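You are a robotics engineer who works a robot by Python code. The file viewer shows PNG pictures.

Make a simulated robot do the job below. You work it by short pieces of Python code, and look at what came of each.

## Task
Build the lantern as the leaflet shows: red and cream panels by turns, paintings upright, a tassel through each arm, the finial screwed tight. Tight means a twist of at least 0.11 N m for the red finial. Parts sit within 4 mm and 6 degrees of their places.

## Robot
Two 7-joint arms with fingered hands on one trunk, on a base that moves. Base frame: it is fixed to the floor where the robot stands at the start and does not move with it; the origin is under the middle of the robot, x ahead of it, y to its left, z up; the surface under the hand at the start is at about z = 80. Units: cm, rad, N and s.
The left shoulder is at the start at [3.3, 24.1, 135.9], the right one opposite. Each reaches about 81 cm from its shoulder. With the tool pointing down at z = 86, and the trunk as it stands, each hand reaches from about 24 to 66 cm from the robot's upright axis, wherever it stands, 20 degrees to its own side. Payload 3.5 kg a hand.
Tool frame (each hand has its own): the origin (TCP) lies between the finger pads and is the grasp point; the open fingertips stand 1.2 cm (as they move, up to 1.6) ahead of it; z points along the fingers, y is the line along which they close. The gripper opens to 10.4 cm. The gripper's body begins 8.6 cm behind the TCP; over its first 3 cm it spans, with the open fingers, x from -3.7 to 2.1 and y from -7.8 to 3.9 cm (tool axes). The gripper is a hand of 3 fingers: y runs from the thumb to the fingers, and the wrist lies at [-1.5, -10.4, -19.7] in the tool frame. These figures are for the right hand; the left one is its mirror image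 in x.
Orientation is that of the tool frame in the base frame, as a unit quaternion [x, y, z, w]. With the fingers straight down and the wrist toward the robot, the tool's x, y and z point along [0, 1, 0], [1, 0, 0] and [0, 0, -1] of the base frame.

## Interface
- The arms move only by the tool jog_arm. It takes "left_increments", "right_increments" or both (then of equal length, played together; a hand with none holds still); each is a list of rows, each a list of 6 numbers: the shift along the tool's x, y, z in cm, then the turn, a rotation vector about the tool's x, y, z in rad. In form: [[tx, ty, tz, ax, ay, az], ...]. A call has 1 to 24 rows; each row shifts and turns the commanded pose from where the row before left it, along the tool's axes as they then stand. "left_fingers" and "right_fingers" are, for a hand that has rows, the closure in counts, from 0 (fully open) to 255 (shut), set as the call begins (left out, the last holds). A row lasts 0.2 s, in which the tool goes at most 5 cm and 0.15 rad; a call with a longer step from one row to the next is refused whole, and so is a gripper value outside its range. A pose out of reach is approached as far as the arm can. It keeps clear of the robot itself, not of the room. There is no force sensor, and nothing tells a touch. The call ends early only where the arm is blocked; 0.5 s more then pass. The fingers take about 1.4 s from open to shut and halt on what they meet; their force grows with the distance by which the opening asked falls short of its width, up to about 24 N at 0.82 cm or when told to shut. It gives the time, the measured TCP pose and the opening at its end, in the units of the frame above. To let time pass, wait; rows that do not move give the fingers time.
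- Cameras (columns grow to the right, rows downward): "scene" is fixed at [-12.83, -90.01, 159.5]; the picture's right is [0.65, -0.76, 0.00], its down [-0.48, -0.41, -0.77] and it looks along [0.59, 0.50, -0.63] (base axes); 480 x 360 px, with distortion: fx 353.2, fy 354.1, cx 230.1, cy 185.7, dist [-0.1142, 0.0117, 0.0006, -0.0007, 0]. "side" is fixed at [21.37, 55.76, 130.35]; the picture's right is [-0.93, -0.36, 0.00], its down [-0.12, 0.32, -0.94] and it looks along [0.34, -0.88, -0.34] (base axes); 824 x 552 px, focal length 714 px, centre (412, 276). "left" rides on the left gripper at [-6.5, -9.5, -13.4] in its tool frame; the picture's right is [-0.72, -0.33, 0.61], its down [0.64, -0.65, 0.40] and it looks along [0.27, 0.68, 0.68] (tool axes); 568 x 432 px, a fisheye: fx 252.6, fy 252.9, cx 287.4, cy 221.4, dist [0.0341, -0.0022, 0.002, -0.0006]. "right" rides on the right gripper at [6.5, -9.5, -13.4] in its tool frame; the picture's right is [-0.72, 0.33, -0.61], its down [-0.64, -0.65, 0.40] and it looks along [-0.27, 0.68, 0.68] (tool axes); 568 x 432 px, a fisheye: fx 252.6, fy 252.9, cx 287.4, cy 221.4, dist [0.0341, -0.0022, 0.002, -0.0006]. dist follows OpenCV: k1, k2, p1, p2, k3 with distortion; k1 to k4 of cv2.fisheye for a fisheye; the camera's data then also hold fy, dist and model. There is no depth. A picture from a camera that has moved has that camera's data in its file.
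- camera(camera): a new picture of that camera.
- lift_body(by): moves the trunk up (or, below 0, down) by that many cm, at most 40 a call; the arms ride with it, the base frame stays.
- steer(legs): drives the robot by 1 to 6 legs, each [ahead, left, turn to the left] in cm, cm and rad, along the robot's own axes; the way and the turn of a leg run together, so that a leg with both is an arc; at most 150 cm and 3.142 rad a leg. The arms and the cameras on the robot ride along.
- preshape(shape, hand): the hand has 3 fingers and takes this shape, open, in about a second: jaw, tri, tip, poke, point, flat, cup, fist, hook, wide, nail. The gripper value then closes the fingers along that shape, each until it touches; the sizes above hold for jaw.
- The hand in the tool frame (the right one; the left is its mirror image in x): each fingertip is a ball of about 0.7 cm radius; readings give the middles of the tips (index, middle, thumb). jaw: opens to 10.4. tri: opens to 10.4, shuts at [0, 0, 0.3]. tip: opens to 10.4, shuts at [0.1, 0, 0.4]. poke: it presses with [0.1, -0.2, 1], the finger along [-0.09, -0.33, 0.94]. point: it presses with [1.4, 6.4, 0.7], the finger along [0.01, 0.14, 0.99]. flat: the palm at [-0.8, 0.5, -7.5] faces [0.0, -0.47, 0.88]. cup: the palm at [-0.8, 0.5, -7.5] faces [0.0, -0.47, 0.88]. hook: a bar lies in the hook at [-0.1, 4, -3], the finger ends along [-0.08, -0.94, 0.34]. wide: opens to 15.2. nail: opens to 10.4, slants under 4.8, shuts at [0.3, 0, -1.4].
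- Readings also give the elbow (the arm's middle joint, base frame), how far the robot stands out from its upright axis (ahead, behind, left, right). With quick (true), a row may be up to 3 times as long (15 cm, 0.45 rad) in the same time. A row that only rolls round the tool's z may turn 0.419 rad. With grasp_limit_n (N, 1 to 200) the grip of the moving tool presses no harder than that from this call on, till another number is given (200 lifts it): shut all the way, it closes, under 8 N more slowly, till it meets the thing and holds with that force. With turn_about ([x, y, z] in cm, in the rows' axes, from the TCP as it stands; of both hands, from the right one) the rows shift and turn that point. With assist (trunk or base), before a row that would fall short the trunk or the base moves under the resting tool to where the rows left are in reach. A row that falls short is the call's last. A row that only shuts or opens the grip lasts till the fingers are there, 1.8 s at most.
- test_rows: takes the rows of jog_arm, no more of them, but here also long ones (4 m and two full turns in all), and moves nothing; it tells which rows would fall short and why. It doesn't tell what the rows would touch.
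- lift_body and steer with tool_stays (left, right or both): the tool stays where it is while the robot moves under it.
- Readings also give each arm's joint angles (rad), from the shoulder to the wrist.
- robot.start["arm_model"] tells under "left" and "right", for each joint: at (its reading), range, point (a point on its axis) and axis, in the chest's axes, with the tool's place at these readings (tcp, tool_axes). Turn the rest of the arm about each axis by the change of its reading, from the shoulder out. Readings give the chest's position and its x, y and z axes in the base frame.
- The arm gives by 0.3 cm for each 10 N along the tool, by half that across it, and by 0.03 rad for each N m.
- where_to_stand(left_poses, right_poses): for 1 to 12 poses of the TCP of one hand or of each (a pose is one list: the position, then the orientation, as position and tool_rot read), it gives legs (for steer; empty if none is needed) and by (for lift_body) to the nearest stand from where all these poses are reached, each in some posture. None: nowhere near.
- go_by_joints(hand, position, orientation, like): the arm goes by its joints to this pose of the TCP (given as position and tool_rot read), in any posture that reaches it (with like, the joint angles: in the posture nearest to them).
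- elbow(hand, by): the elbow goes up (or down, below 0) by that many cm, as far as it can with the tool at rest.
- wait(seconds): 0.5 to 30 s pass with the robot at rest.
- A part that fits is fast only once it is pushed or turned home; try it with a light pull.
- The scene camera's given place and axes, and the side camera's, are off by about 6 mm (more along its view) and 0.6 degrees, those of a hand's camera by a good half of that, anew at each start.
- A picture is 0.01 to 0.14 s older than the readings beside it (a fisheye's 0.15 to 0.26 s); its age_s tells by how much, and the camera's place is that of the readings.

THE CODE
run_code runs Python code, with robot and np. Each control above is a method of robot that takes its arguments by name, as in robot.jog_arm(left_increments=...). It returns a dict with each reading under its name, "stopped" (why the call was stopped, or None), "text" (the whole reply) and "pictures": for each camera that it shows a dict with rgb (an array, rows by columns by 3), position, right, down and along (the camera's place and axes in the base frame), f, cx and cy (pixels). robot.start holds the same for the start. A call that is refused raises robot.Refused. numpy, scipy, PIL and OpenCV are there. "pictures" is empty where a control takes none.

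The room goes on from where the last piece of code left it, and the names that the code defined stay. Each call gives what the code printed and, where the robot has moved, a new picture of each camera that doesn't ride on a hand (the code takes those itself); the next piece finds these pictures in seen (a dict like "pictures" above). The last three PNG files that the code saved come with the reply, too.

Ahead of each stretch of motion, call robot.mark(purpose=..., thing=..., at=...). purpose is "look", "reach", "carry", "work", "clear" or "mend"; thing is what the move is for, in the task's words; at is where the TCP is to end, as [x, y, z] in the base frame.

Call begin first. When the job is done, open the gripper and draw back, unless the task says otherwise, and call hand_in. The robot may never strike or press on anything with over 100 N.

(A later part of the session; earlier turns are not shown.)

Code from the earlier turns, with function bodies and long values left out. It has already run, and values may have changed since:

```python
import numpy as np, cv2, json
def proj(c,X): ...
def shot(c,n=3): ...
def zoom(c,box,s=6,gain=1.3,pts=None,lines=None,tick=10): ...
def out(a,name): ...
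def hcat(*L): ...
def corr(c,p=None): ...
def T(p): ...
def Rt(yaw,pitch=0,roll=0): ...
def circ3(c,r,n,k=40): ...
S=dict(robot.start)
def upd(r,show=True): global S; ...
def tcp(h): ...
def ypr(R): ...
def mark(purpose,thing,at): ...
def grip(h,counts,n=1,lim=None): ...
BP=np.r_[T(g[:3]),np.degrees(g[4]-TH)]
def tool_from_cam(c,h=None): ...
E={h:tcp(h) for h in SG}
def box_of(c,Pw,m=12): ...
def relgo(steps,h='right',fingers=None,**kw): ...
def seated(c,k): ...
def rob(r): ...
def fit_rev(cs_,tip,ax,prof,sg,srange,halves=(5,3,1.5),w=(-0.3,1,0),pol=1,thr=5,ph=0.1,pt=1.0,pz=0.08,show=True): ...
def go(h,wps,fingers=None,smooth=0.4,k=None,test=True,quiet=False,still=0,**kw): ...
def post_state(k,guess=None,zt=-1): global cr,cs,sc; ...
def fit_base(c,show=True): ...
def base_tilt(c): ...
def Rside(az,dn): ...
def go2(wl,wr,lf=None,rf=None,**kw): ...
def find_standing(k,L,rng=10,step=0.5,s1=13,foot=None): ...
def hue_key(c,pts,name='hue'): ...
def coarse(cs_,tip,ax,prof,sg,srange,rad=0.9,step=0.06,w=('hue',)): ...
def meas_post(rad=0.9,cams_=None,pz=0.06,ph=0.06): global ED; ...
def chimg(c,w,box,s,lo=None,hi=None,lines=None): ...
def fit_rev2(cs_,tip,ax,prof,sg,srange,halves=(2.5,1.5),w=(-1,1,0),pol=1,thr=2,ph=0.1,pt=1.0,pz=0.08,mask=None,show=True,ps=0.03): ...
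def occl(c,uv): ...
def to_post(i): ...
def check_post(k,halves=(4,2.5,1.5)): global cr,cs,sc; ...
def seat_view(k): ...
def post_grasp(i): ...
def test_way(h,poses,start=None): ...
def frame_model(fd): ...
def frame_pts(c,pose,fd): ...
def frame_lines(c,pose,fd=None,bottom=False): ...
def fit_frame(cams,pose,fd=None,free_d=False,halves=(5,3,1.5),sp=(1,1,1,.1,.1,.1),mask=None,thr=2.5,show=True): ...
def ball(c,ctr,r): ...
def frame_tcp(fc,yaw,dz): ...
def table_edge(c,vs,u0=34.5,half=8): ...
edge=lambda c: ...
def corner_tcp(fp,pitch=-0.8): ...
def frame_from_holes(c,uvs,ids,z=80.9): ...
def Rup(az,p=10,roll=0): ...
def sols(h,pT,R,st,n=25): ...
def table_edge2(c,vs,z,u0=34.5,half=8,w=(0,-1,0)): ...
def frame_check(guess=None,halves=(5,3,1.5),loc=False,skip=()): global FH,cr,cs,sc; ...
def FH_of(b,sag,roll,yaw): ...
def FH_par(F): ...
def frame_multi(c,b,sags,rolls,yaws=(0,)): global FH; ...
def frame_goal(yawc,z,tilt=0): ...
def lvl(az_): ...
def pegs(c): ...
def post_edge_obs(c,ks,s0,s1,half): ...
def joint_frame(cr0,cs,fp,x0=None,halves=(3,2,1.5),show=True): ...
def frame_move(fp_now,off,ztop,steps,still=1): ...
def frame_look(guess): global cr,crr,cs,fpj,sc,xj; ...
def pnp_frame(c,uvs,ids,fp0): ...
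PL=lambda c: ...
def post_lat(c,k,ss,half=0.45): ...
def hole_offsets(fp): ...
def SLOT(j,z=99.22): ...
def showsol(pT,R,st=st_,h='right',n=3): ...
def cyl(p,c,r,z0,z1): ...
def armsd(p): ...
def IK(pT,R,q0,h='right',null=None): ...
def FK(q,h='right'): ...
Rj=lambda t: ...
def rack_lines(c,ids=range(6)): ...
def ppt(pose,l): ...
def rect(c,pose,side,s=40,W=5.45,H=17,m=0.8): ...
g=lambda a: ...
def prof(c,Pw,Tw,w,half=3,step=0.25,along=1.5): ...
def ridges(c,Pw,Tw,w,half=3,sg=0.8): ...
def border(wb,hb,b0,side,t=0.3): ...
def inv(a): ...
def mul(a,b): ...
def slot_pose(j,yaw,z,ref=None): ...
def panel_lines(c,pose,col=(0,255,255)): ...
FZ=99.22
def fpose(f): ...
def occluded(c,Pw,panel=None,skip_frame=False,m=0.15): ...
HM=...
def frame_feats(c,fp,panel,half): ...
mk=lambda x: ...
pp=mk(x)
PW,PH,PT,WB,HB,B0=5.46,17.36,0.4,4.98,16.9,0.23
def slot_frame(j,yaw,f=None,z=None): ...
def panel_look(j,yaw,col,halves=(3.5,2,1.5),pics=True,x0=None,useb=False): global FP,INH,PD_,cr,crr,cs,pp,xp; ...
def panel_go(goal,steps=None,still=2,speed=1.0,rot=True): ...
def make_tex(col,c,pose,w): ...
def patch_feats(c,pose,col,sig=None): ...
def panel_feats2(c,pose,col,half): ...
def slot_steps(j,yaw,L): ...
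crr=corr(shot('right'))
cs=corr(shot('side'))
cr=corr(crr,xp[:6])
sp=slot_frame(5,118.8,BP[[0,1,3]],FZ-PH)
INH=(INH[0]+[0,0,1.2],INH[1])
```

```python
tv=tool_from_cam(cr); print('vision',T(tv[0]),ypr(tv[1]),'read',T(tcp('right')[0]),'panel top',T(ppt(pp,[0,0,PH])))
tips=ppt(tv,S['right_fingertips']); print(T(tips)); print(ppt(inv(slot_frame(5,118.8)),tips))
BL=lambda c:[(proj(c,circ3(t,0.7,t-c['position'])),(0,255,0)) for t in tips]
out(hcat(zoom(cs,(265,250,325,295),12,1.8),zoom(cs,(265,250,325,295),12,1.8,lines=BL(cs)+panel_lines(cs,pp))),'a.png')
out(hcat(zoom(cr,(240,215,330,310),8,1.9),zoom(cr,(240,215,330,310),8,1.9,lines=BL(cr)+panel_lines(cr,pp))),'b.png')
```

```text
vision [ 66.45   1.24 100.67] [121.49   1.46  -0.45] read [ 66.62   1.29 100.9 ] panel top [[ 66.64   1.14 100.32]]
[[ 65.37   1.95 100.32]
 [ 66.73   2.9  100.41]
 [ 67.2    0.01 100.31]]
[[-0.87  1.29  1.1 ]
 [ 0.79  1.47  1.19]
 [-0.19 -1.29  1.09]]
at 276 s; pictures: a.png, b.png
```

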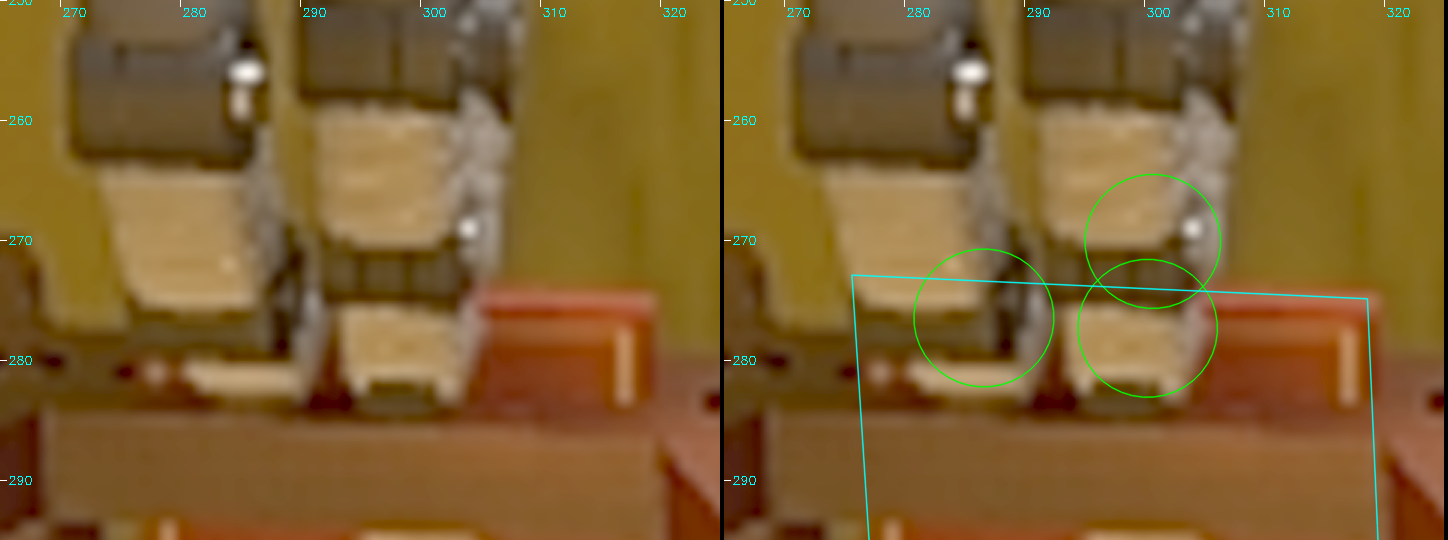

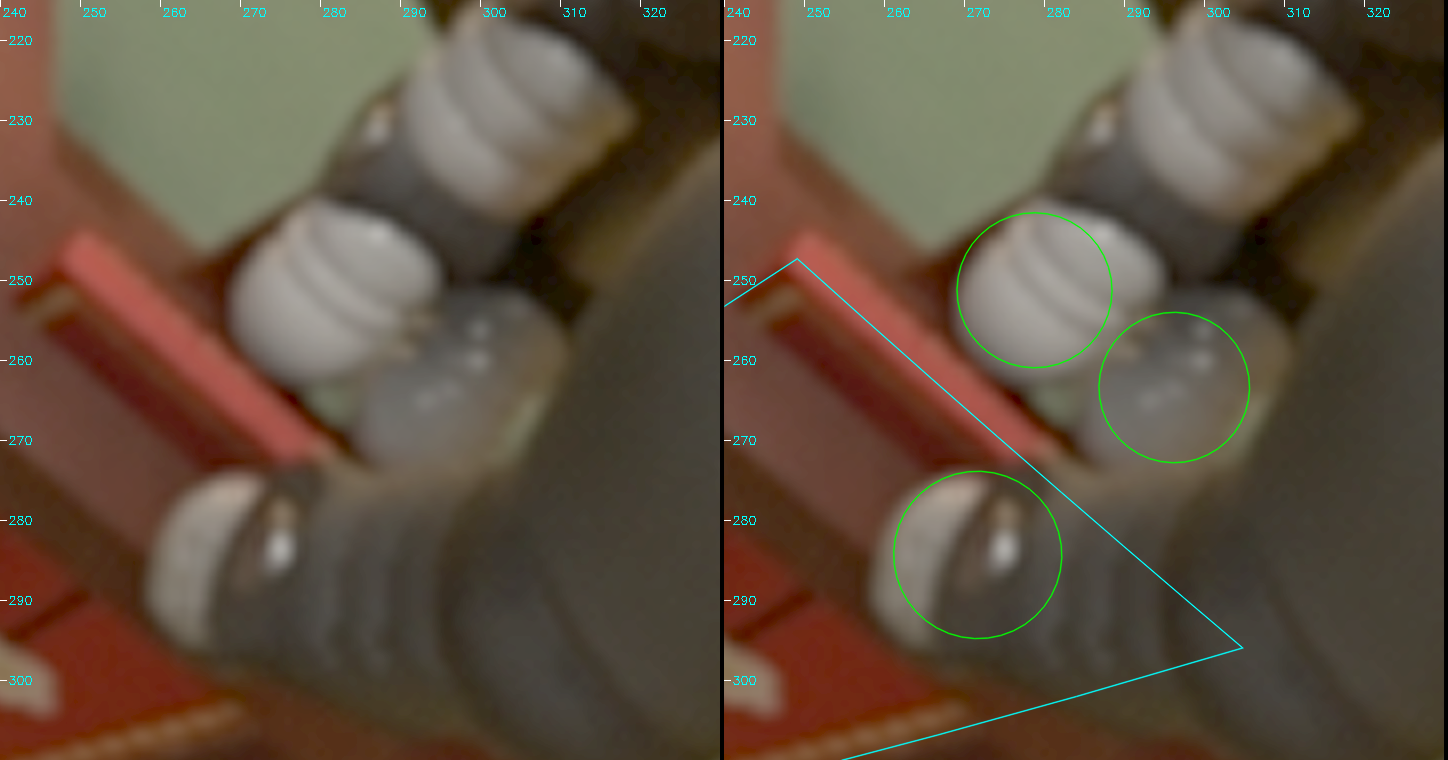

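```python
mark('mend','red panel',SLOT(5,100.45))
E['right']=tool_from_cam(cr); pp_stand=pp
r=relgo(slot_steps(5,118.8,[[-0.03,-0.04,-0.27]]))
grip('right',249,n=1)
INH=mul(inv(E['right']),pp_stand)
r=relgo(slot_steps(5,118.8,[[0.1,0,0.2],[0,0,0],[0,0,0]]))
rel=panel_look(5,118.8,'red')
def tips_view():
    tv=tool_from_cam(cr); tips=ppt(tv,S['right_fingertips']); print('tips in panel frame (below top)',ppt(inv(pp),tips)-[0,0,PH],'over frame',T(tips)[:,2]-FZ)
    out(hcat(zoom(cs,box_of(cs,tips,22),9,1.8),zoom(cr,(240,215,330,310),6,1.9)),'b.png')
tips_view()
```

```text
right t=276.7 aim [ 66.45   1.19 100.4 ] read-aim [0.15 0.06 0.24] w 0.92 [[0.56, 1.16, 0.38], [-1.07, 1.16, 0.41], [0.18, -1.4, 0.3]]
right t=277.6 width 0.75 [[0.68, 0.77, 0.31], [-1.19, 0.76, 0.17], [-0.02, -0.28, 0.02]]
right t=278.7 aim [ 66.53   1.24 100.6 ] read-aim [ 0.22 -0.01  0.27] w 0.46 [[0.59, 0.88, 0.25], [-1.0, 0.81, 0.27], [0.13, -0.41, 0.12]]
n/res [(48, 0.14), (151, 0.13), (65, 0.07), (33, 0.19), (8, 0.17)] cam [ 0.04 -0.04  0.05] [-0.35 -0.39  0.61] frame [ 0.02 -0.06 -0.13]
bottom vs frame slot (along,normal,up) [ -0.27  -1.07 -16.23] sd [0.04 0.06 0.03] rot [-3.8   0.73 -0.14] | crept [ 0.1  -1.04  0.21]
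  at frame top [-0.06  0.01]  bottom vs base slot [-0.3  -1.13  0.  ] yaw -0.27
tips in panel frame (below top) [[-0.77  0.74  0.15]
 [ 0.83  0.75  0.15]
 [-0.25 -0.53  0.18]] over frame [1.2  1.18 1.3 ]
at 279 s; pictures: scene, side, a.png, b.png
```

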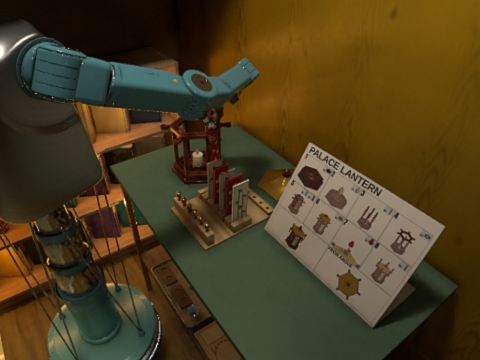

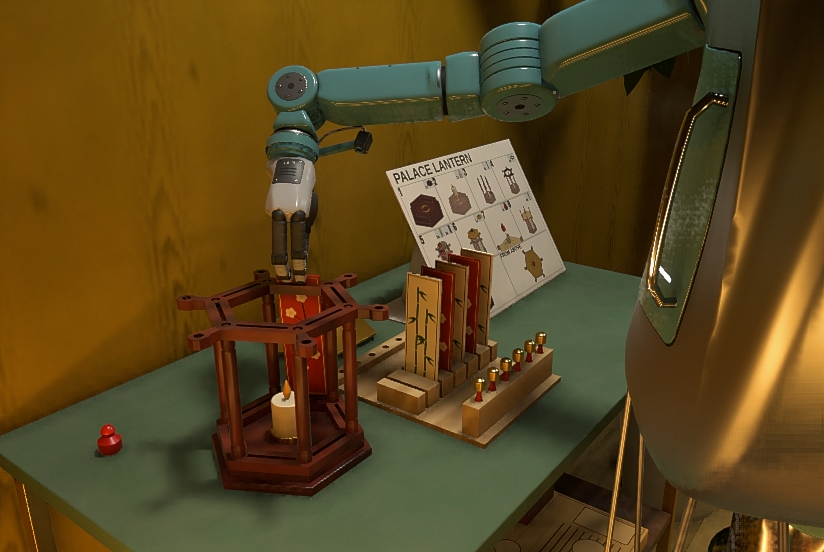

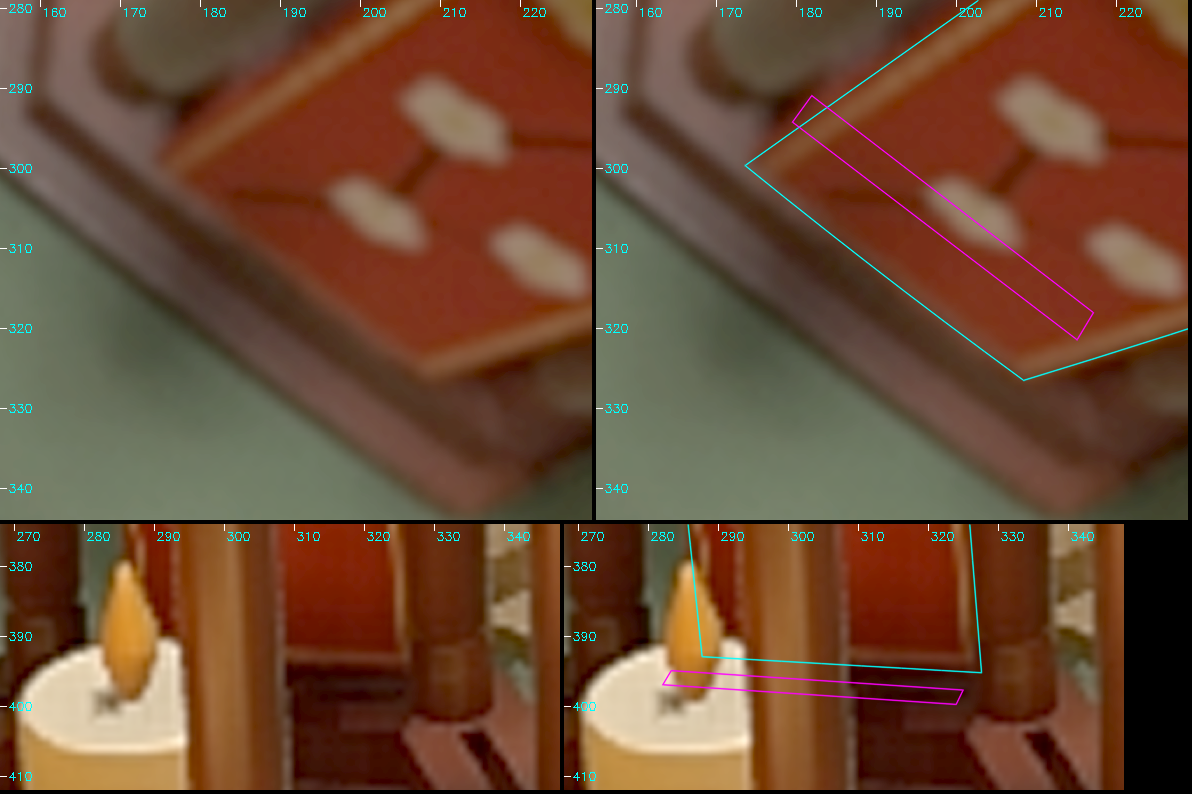

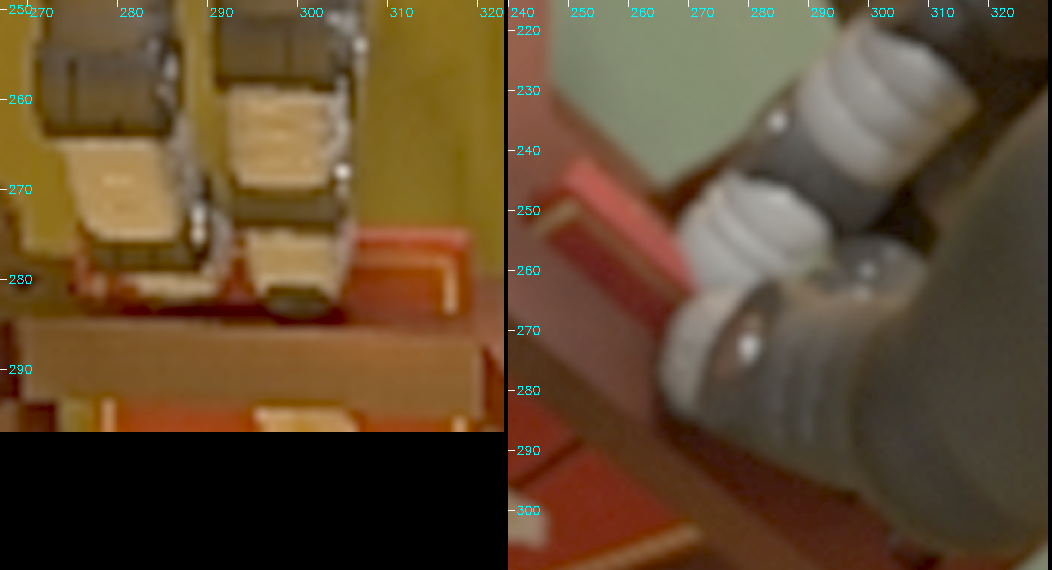

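```python
E['right']=tool_from_cam(cr); pp_stand=pp
grip('right',225,n=1)
r=relgo([[0,0,1.0],[0,0,0.6]])
r=upd(robot.preshape(shape='nail',hand='right')); print(r['text'][:1500])
r=grip('right',215,n=1); print(r['text'][:1500])
INH=mul(inv(E['right']),pp_stand)
rel=panel_look(5,118.8,'red')
def tips_view(name='b.png'):
    tv=tool_from_cam(cr); tips=ppt(tv,S['right_fingertips']); print('tips in panel frame (from top)',ppt(inv(pp),tips)-[0,0,PH],'over frame',T(tips)[:,2]-FZ)
    BL=lambda c:[(proj(c,circ3(t,0.7,t-c['position'])),(0,255,0)) for t in tips]
    out(hcat(zoom(cs,box_of(cs,tips,26),8,1.8,lines=BL(cs)),zoom(cr,(235,195,345,310),6,1.9,lines=BL(cr))),name)
tips_view()
```

```text
right t=280.1 width 1.1 [[0.53, 1.32, 0.44], [-1.09, 1.25, 0.39], [-0.04, -1.41, 0.29]]
right t=280.9 aim [ 66.57   1.09 102.25] read-aim [0.09 0.28 0.1 ] w 1.2 [[0.53, 1.32, 0.44], [-1.09, 1.25, 0.39], [-0.04, -1.41, 0.29]]
clock: 281.8
left_position: [29.81, 29.42, 77.49]
left_tool_rot: [0.703, 0.699, 0.092, 0.09]
left_gripper_width: 3.9
left_shape: jaw
left_fingertips: [[-0.56, 2.61, 0.39], [1.13, 2.64, 0.37], [-0.01, -2.71, 0.28]]
left_joint angles: [-0.653, 0.297, -0.065, 1.677, 0.106, -0.063, 0.124]
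left_elbow: [-6.63, 30.86, 111.66]
right_position: [64.76, -15.82, 102.33]
right_tool_rot: [-0.146, 0.989, 0.01, 0.003]
right_gripper_width: 9.52
right_shape: nail
right_fingertips: [[0.09, 5.55, 0.31], [-0.91, -0.37, -4.43], [0.01, -5.86, 0.11]]
right_joint angles: [1.134, 0.422, -0.925, 0.757, 1.634, -1.529, -1.588]
right_elbow: [41.96, -31.77, 124.55]
trunk travel left (down, up): [-45.4, 30.0]
robot x, y, heading: [9.52, -0.77, 0.095]
stands out: [61.5, 24.0, 38.6, 41.3]
chest position: [10.68, -0.57, 136.0]
chest axes: [[0.9945, 0.098, -0.0373], [-0.098, 0.9952, 0.0], [0.0371, 0.0037, 0.9993]]
right t=284.2 width 1.66 [[0.28, 1.48, -1.44], [-0.85, -0.39, -4.71], [0.31, -1.62, -1.56]]
clock: 284.2
left_position: [29.81, 29.42, 77.49]
left_tool_rot: [0.703, 0.699, 0.092, 0.09]
left_gripper_width: 3.9
left_shape: jaw
left_fingertips: [[-0.56, 2.61, 0.39], [1.13, 2.64, 0.37], [-0.01, -2.71, 0.28]]
left_joint angles: [-0.653, 0.297, -0.065, 1.677, 0.106, -0.063, 0.124]
left_elbow: [-6.63, 30.86, 111.66]
right_position: [64.76, -15.82, 102.33]
right_tool_rot: [-0.146, 0.989, 0.01, 0.003]
right_gripper_width: 1.66
right_shape: nail
right_fingertips: [[0.28, 1.48, -1.44], [-0.85, -0.39, -4.71], [0.31, -1.62, -1.56]]
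right_joint angles: [1.134, 0.422, -0.925, 0.757, 1.634, -1.529, -1.588]
right_elbow: [41.96, -31.77, 124.55]
right joints allow a turn about the tool's z of: [3.84, -0.175]
trunk travel left (down, up): [-45.4, 30.0]
robot x, y, heading: [9.52, -0.77, 0.095]
stands out: [61.5, 24.0, 38.6, 41.3]
chest position: [10.68, -0.57, 136.0]
chest axes: [[0.9945, 0.098, -0.0373], [-0.098, 0.9952, 0.0], [0.0371, 0.0037, 0.9993]]
n/res [(52, 0.22), (151, 0.11), (61, 0.08), (34, 0.15), (11, 0.06)] cam [-0.18 -0.01  0.04] [-0.    0.21  0.3 ] frame [ 0.   -0.05 -0.17]
bottom vs frame slot (along,normal,up) [ -0.24  -0.63 -16.27] sd [0.04 0.05 0.03] rot [-2.19  0.28 -0.68] | crept [ 0.27  0.2  -0.04]
  at frame top [-0.16 -0.  ]  bottom vs base slot [-0.29 -0.67 -0.04] yaw -0.85
tips in panel frame (from top) [[-0.25  1.38  3.41]
 [ 0.95 -0.62  6.57]
 [-0.1  -1.72  3.34]] over frame [4.43 7.66 4.48]
at 284 s; pictures: scene, side, a.png, b.png
```

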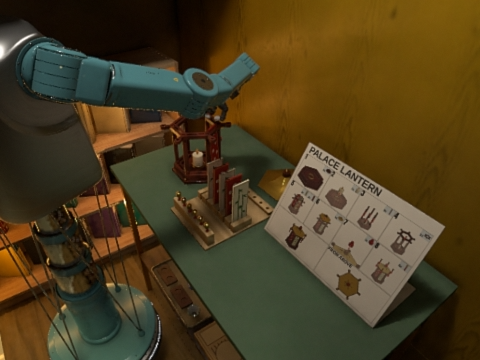

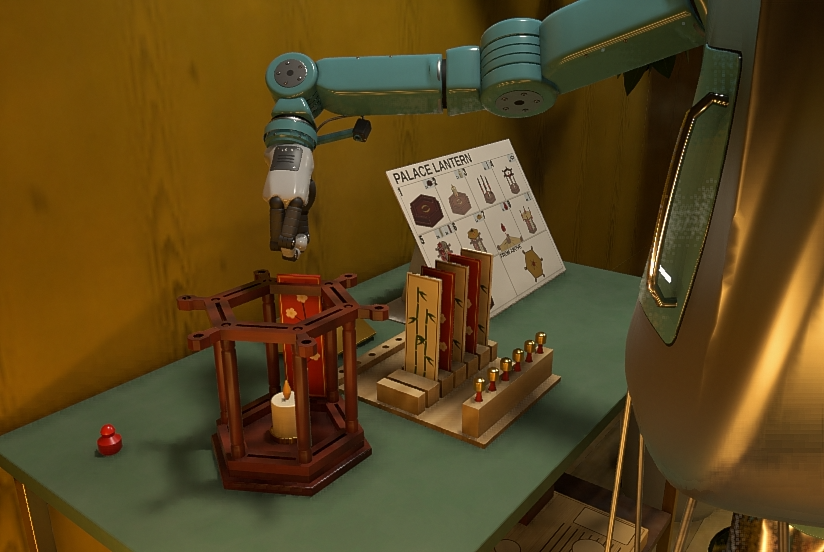

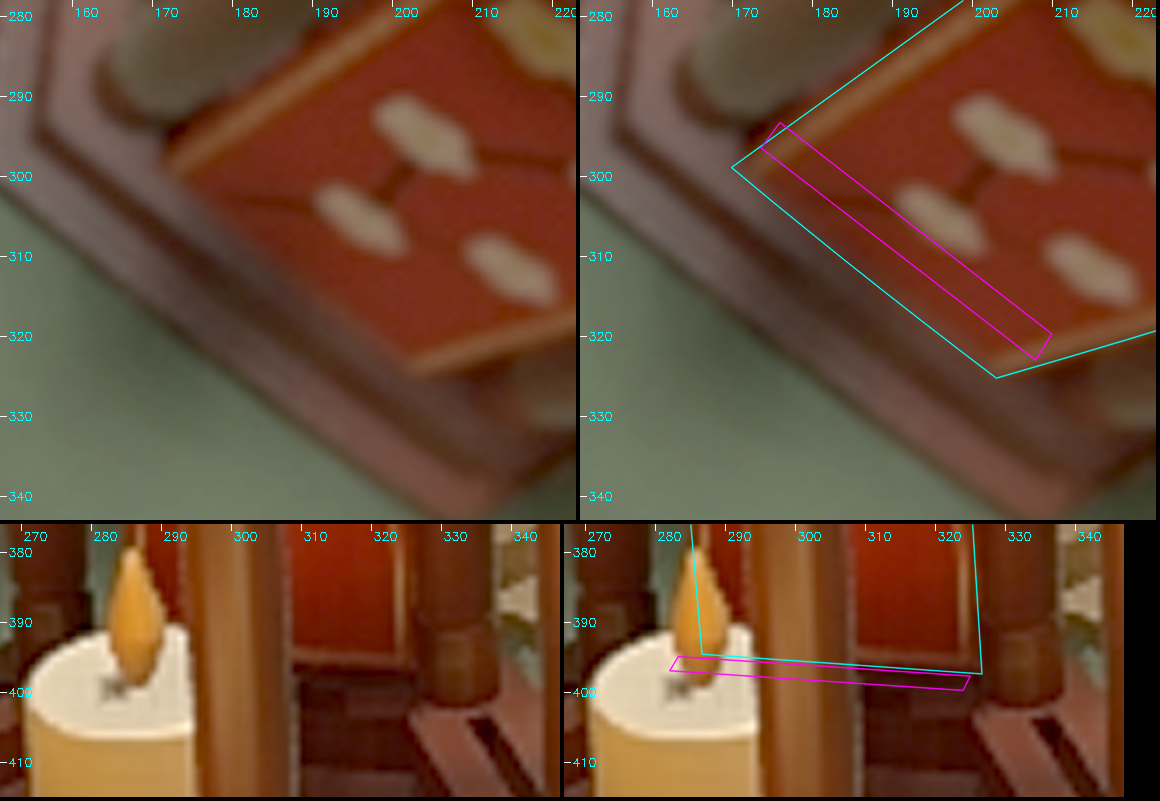

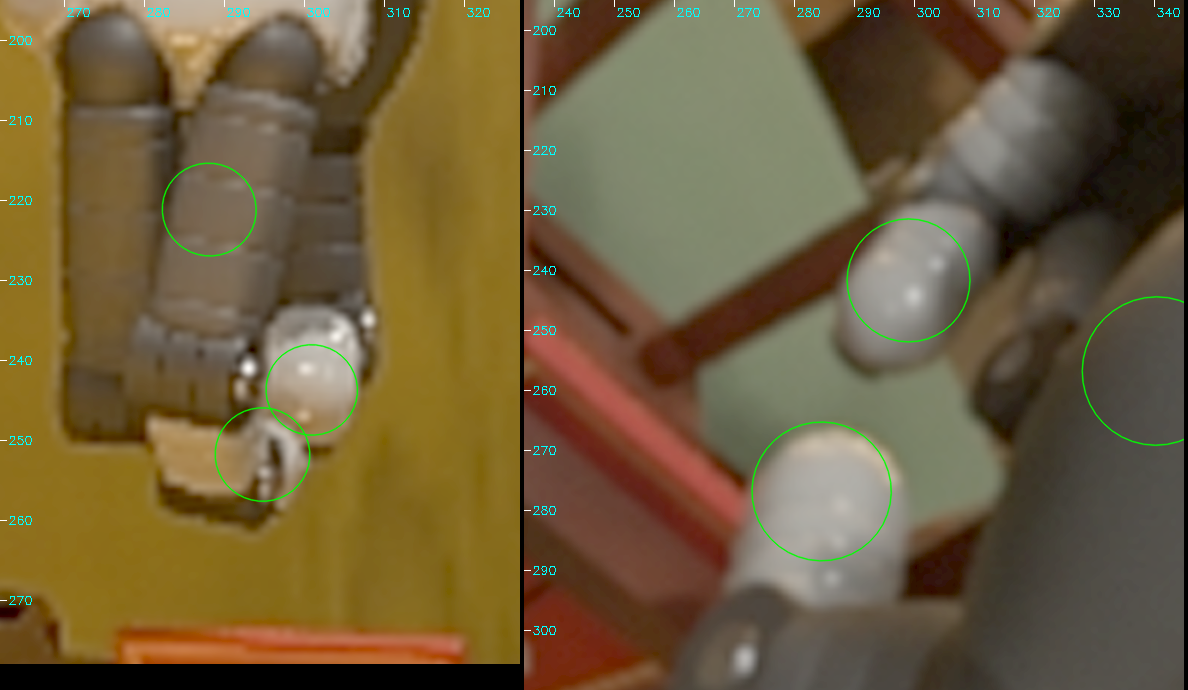

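```python
NP_=np.array([0.3,-0.07,-1.5])
E['right']=tool_from_cam(cr); pp_stand=pp
top=T(ppt(pp,[0,0,PH])[0]); Rn=Rt(118.8,6); tgt=np.r_[top[:2],FZ+0.9]-T(Rn@NP_)
r=go('right',[(tgt,Rn,1.2,0.05)],smooth=0.2,still=2,k=0)
INH=mul(inv(E['right']),pp_stand)
HM0=HM.copy(); HM=np.zeros((432,568),np.uint8); cv2.fillPoly(HM,[np.array([[250,305],[266,275],[272,260],[284,235],[300,205],[340,165],[380,150],[568,150],[568,432],[400,432],[300,345],[258,330]],np.int32)],1); HMN=HM
rel=panel_look(5,118.8,'red'); tips_view()
```

```text
right t=285.9 aim [66.69  1.5  98.64] read-aim [0.17 0.13 0.47] [-0.14 -0.26  0.7 ] w 1.69 q [ 1.12  0.34 -0.89  0.51  1.66 -1.5  -1.75] elb [ 48.43 -17.59 123.84]
n/res [(45, 0.27), (153, 0.1), (57, 0.06), (34, 0.15), (7, 0.15)] cam [-0.26 -0.03  0.02] [-0.04  0.1   0.24] frame [ 0.05 -0.   -0.05]
bottom vs frame slot (along,normal,up) [ -0.29  -0.62 -16.26] sd [0.04 0.06 0.03] rot [-2.16  0.42 -0.67] | crept [-0.02  0.03  0.08]
  at frame top [-0.17 -0.01]  bottom vs base slot [-0.26 -0.64 -0.02] yaw -0.72
tips in panel frame (from top) [[-0.14  1.67  0.04]
 [ 1.04 -0.76  3.05]
 [ 0.07 -1.41 -0.11]] over frame [1.07 4.16 1.03]
at 286 s; pictures: scene, side, a.png, b.png
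```

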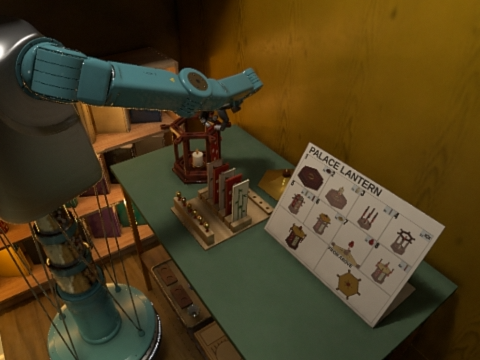

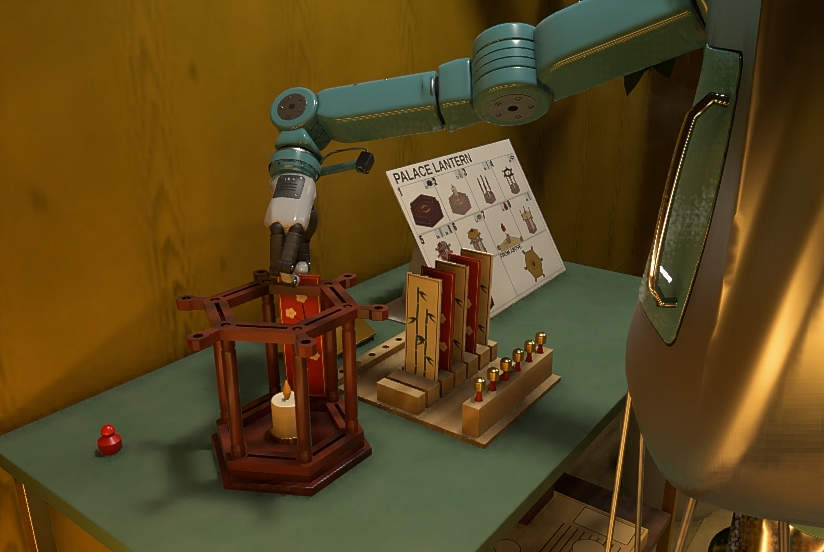

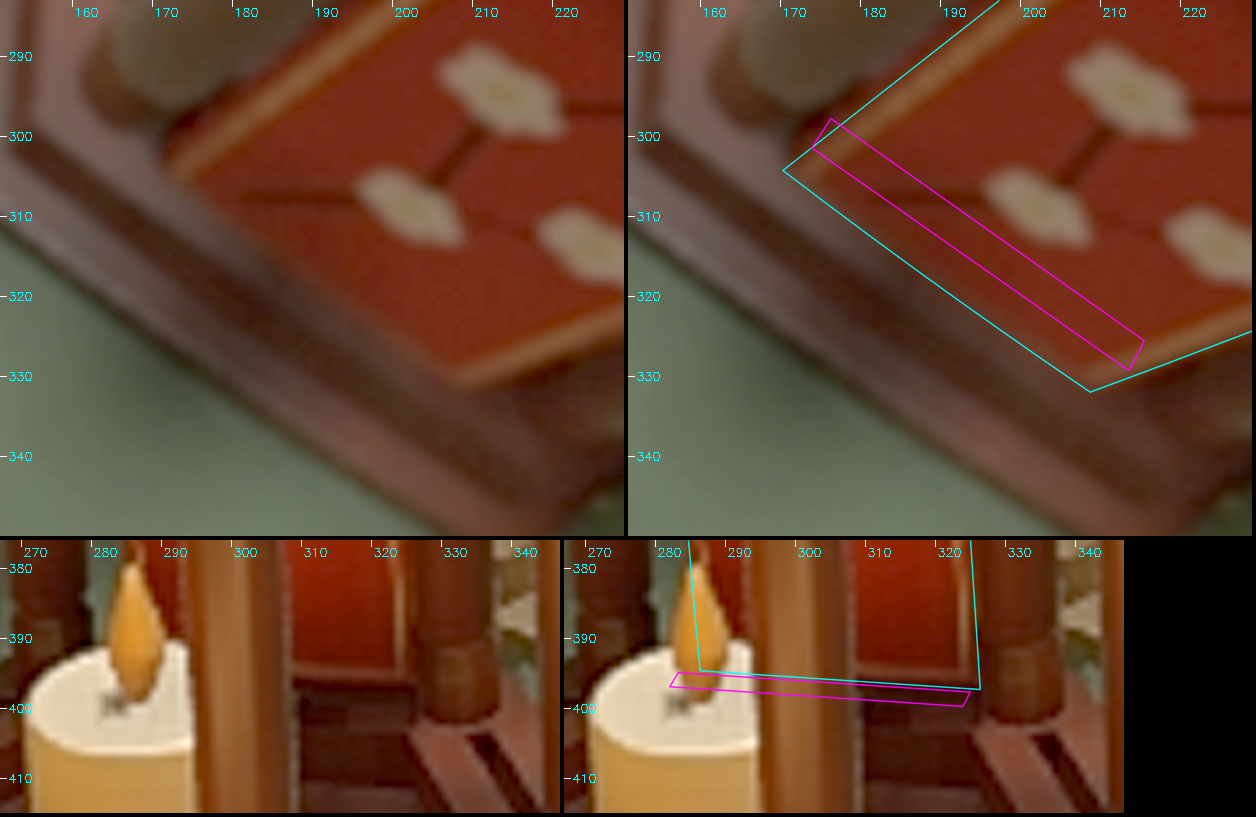

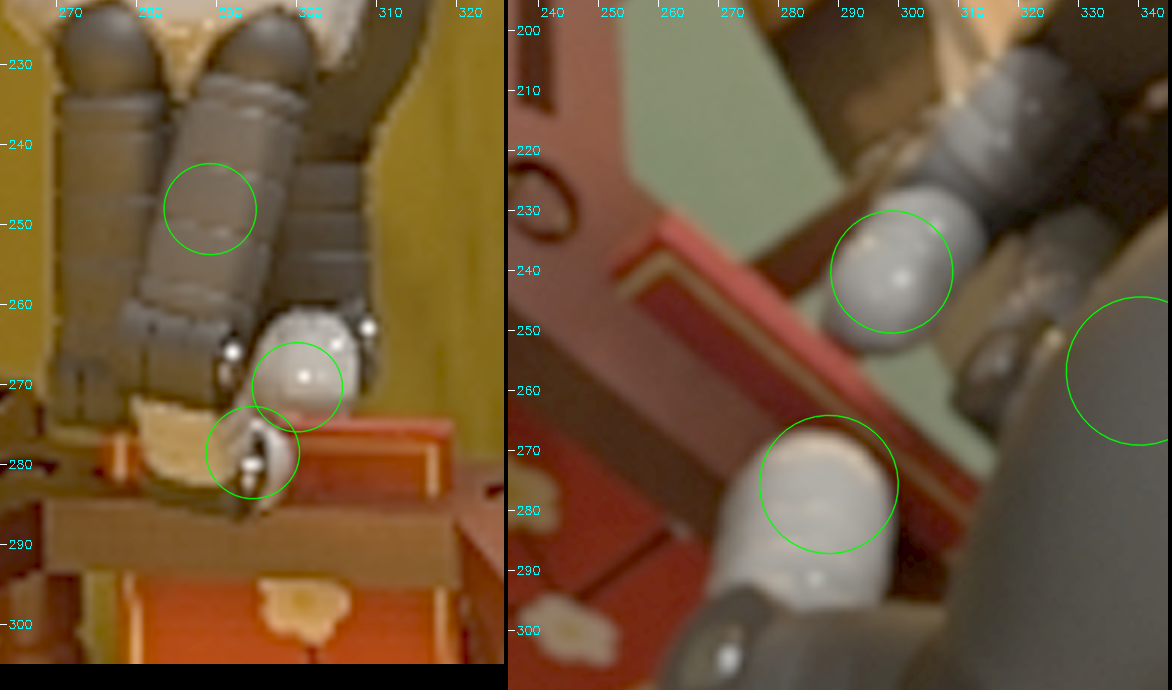

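```python
E['right']=tool_from_cam(cr); pp_stand=pp
r=relgo(slot_steps(5,118.8,[[0.0,-0.13,-0.35]]))
r=grip('right',250,n=1,lim=3)
INH=mul(inv(E['right']),pp_stand)
rel=panel_look(5,118.8,'red',halves=(5,3.5,2,1.5)); tips_view()
```

```text
right t=286.5 aim [66.73  1.38 98.38] read-aim [0.17 0.19 0.53] w 1.63 [[0.31, 1.61, -1.4], [-0.85, -0.39, -4.71], [0.32, -1.49, -1.64]]
right t=287.4 width 0.98 [[0.34, 1.19, -1.42], [-0.85, -0.39, -4.71], [0.27, -0.98, -1.61]]
n/res [(41, 0.19), (153, 0.11), (50, 0.07), (34, 0.15), (14, 0.3)] cam [-0.29  0.    0.27] [0.08 0.18 0.36] frame [-0.08  0.24  0.16]
bottom vs frame slot (along,normal,up) [ -0.24  -0.09 -16.31] sd [0.04 0.06 0.03] rot [-0.22  0.23  0.2 ] | crept [-0.    0.65  0.36]
  at frame top [-0.18 -0.03]  bottom vs base slot [-0.17  0.16 -0.07] yaw 0.36
tips in panel frame (from top) [[-0.08  0.96 -0.1 ]
 [ 1.1  -0.97  3.  ]
 [-0.   -1.22 -0.16]] over frame [0.94 4.05 0.9 ]
at 287 s; pictures: scene, side, a.png, b.png
```

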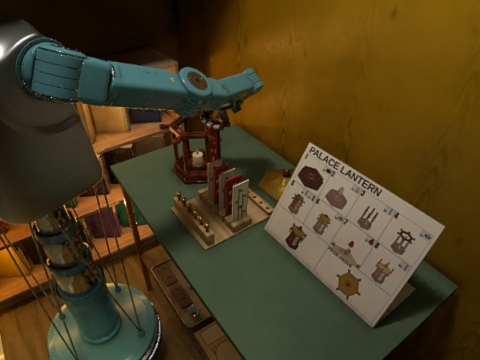

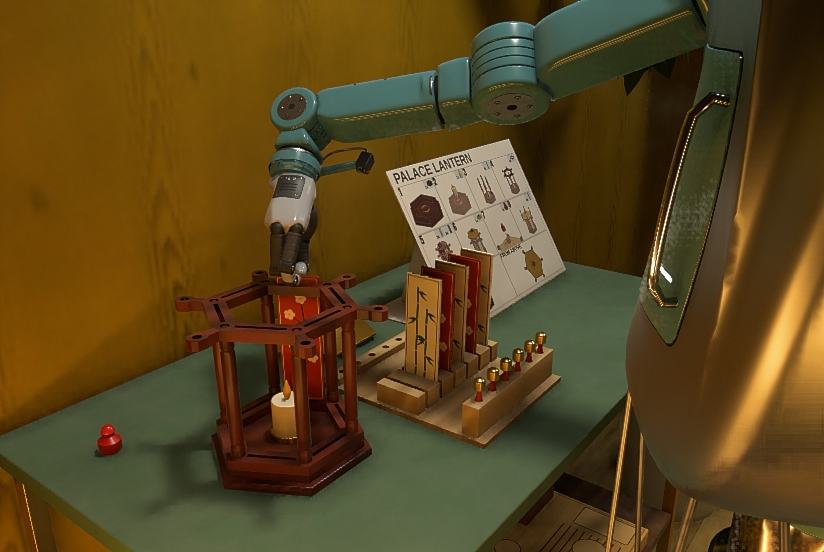

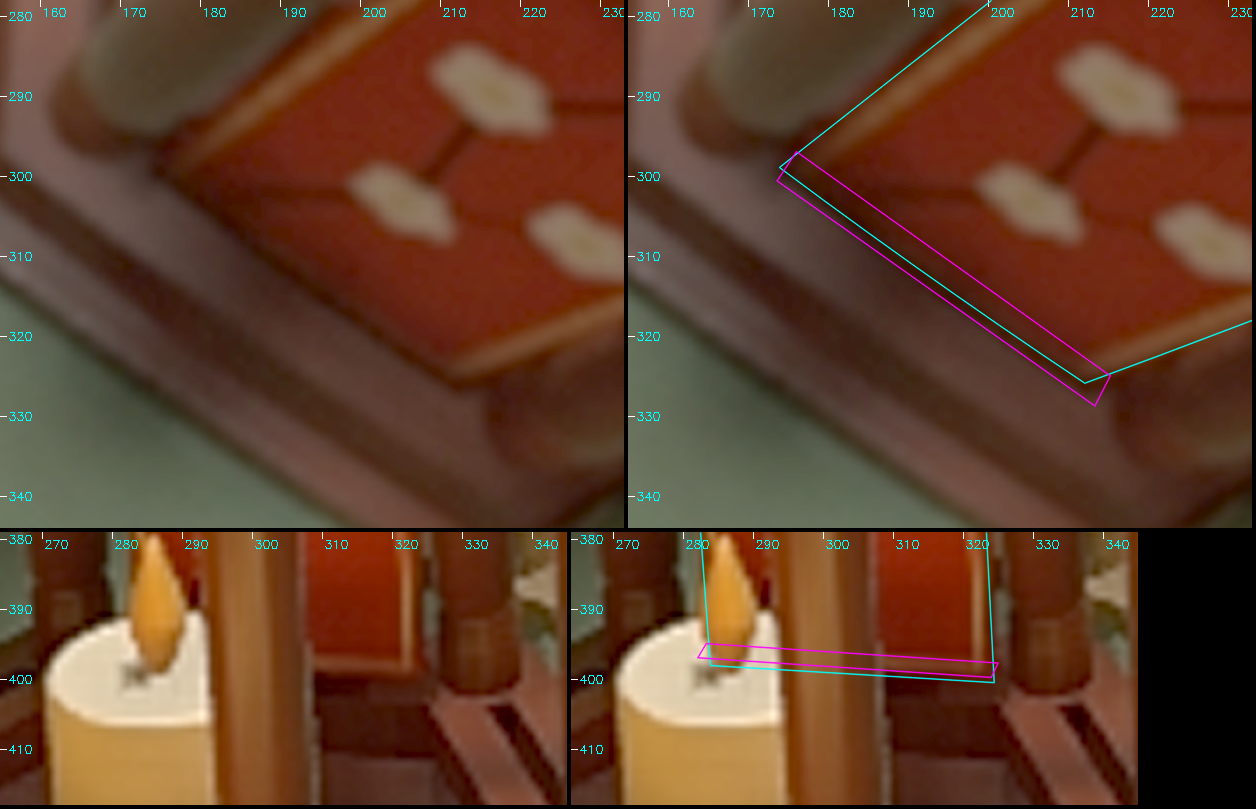

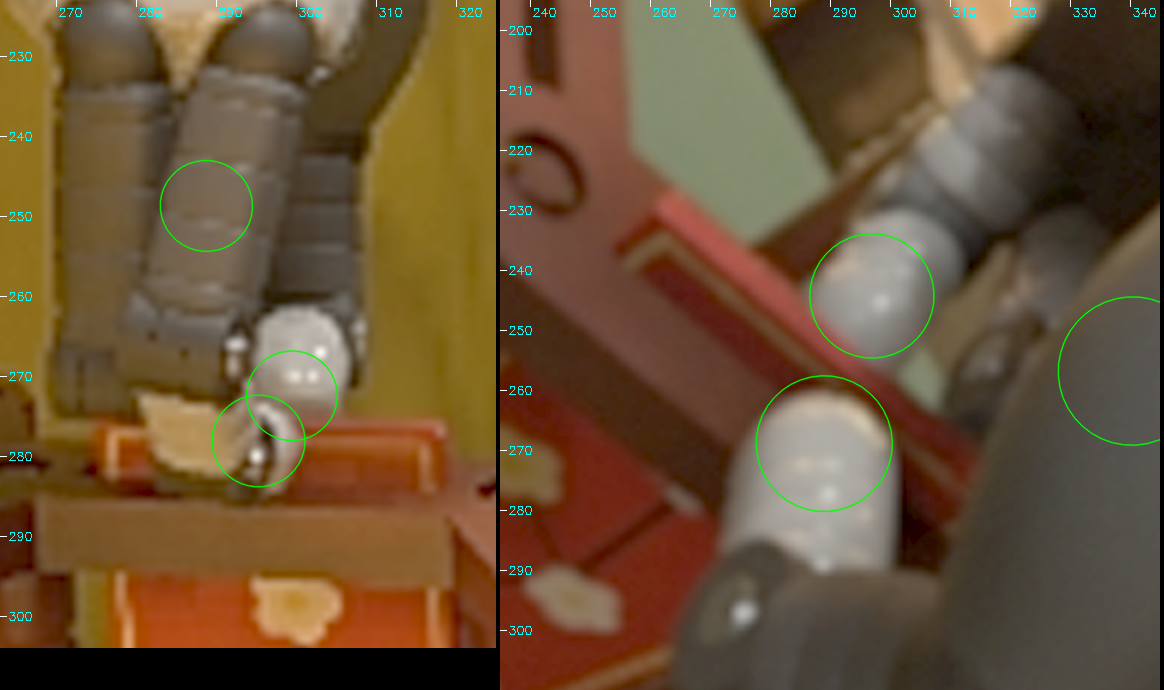

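```python
E['right']=tool_from_cam(cr)
r=relgo(slot_steps(5,118.8,[[0.05,-0.05,0.25],[0.1,-0.15,0.05],[0,0,0],[0,0,0]]))
rel=panel_look(5,118.8,'red',halves=(5,3.5,2,1.5)); tips_view()
```

```text
right t=288.3 aim [67.01  1.38 98.92] read-aim [-0.01  0.06 -0.12] w 0.66 [[0.36, 0.88, -1.43], [-0.88, -0.4, -5.32], [0.28, -1.17, -1.58]]
n/res [(47, 0.2), (152, 0.14), (55, 0.07), (33, 0.16), (12, 0.53)] cam [-0.2  -0.03  0.25] [0.23 0.02 0.19] frame [ 0.14 -0.17  0.2 ]
bottom vs frame slot (along,normal,up) [ -0.2    0.33 -16.31] sd [0.04 0.07 0.03] rot [1.22 0.06 0.4 ] | crept [-0.01  0.19 -0.01]
  at frame top [-0.19 -0.01]  bottom vs base slot [-0.14  0.12 -0.08] yaw 0.60
tips in panel frame (from top) [[-0.05  0.92 -0.18]
 [ 1.19 -0.68  3.59]
 [ 0.04 -1.14 -0.2 ]] over frame [0.89 4.62 0.82]
at 288 s; pictures: scene, side, a.png, b.png
```

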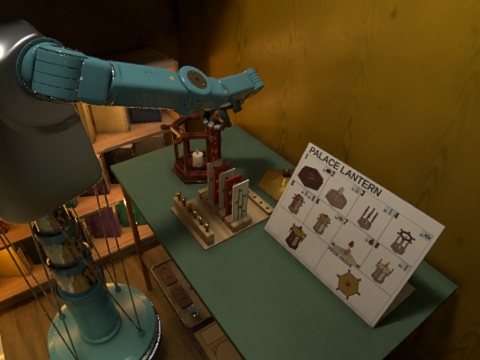

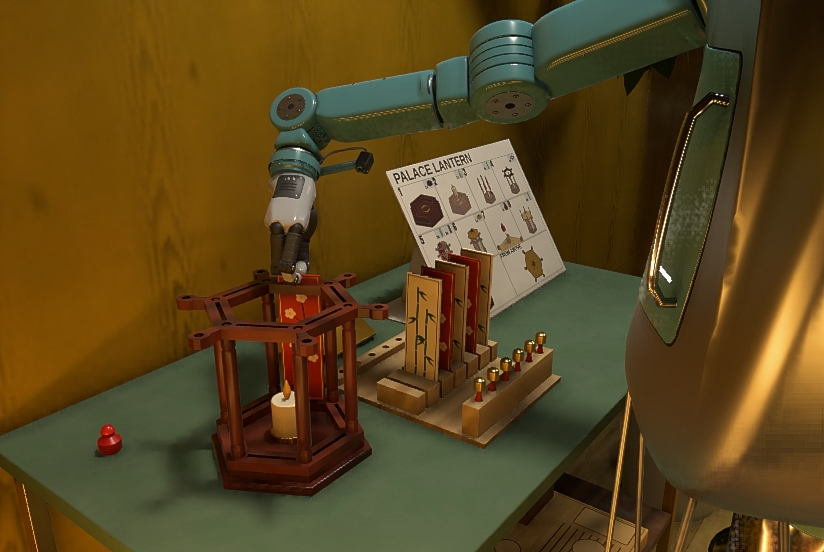

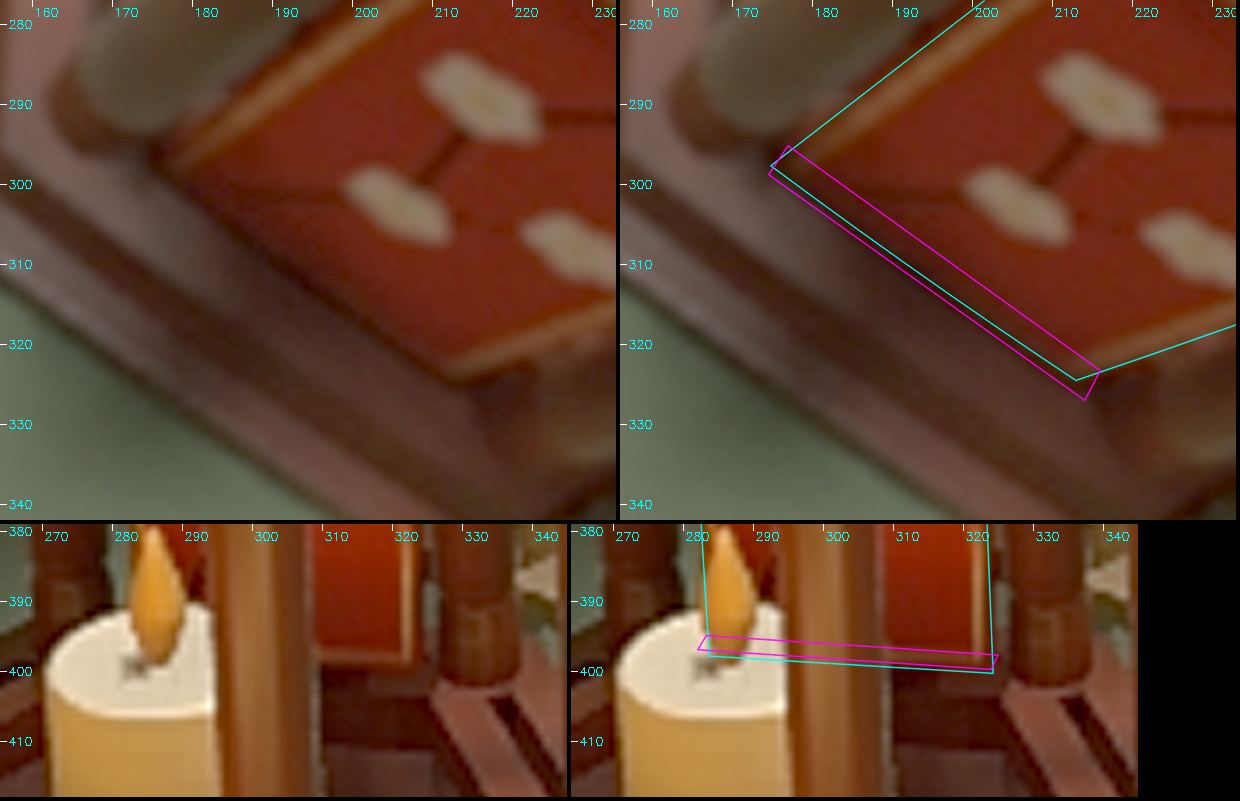

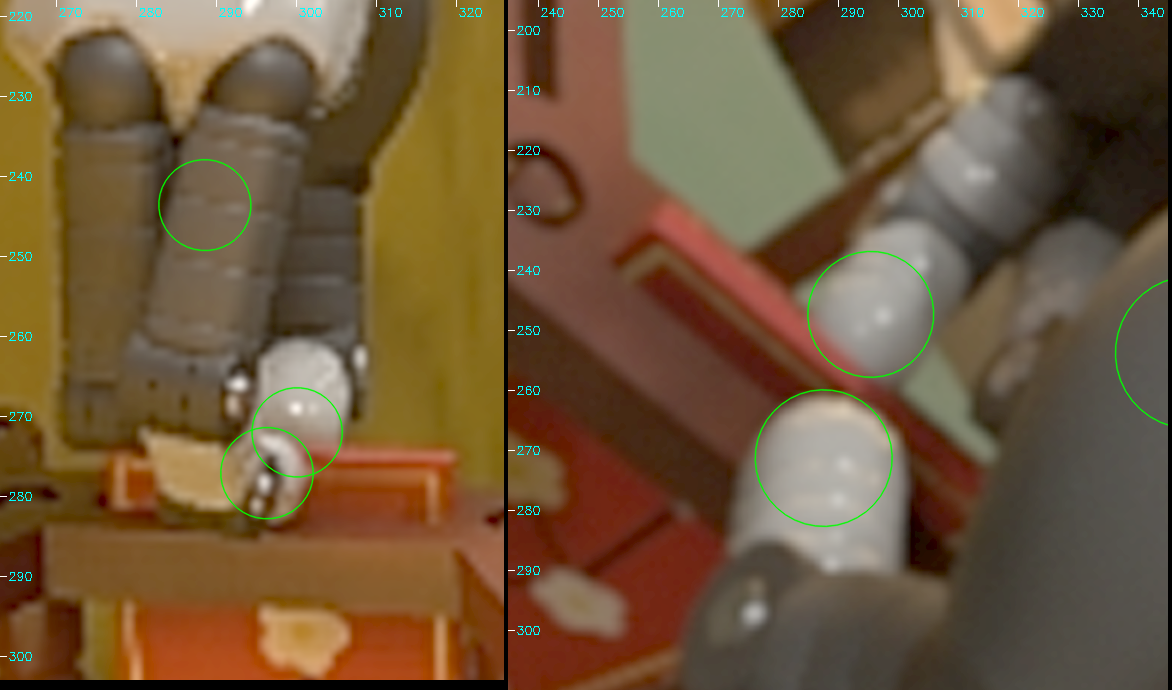

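```python
E['right']=tool_from_cam(cr)
r=relgo(slot_steps(5,118.8,[[0.05,0.0,0.3],[0,0,0],[0,0,0]]))
rel=panel_look(5,118.8,'red',halves=(5,3.5,2,1.5)); tips_view()
```

```text
right t=289.4 aim [66.95  1.34 98.89] read-aim [ 0.19 -0.04  0.19] w 0.32 [[0.38, 0.79, -1.44], [-0.96, -0.43, -4.81], [0.37, -0.97, -1.47]]
n/res [(47, 0.3), (156, 0.11), (35, 0.06), (24, 0.19), (7, 0.15)] cam [-0.21 -0.12  0.1 ] [-0.09  0.04  0.16] frame [ 0.02 -0.04  0.17]
bottom vs frame slot (along,normal,up) [ -0.11  -0.03 -16.48] sd [0.04 0.12 0.1 ] rot [ 0.08  0.05 -0.22] | crept [ 0.02 -0.08  0.46]
  at frame top [-0.1  -0.05]  bottom vs base slot [-0.09 -0.07 -0.25] yaw -0.05
tips in panel frame (from top) [[-0.06  0.58  0.3 ]
 [ 1.29 -0.96  3.54]
 [-0.03 -1.17  0.15]] over frame [1.18 4.41 1.03]
at 289 s; pictures: scene, side, a.png, b.png
```

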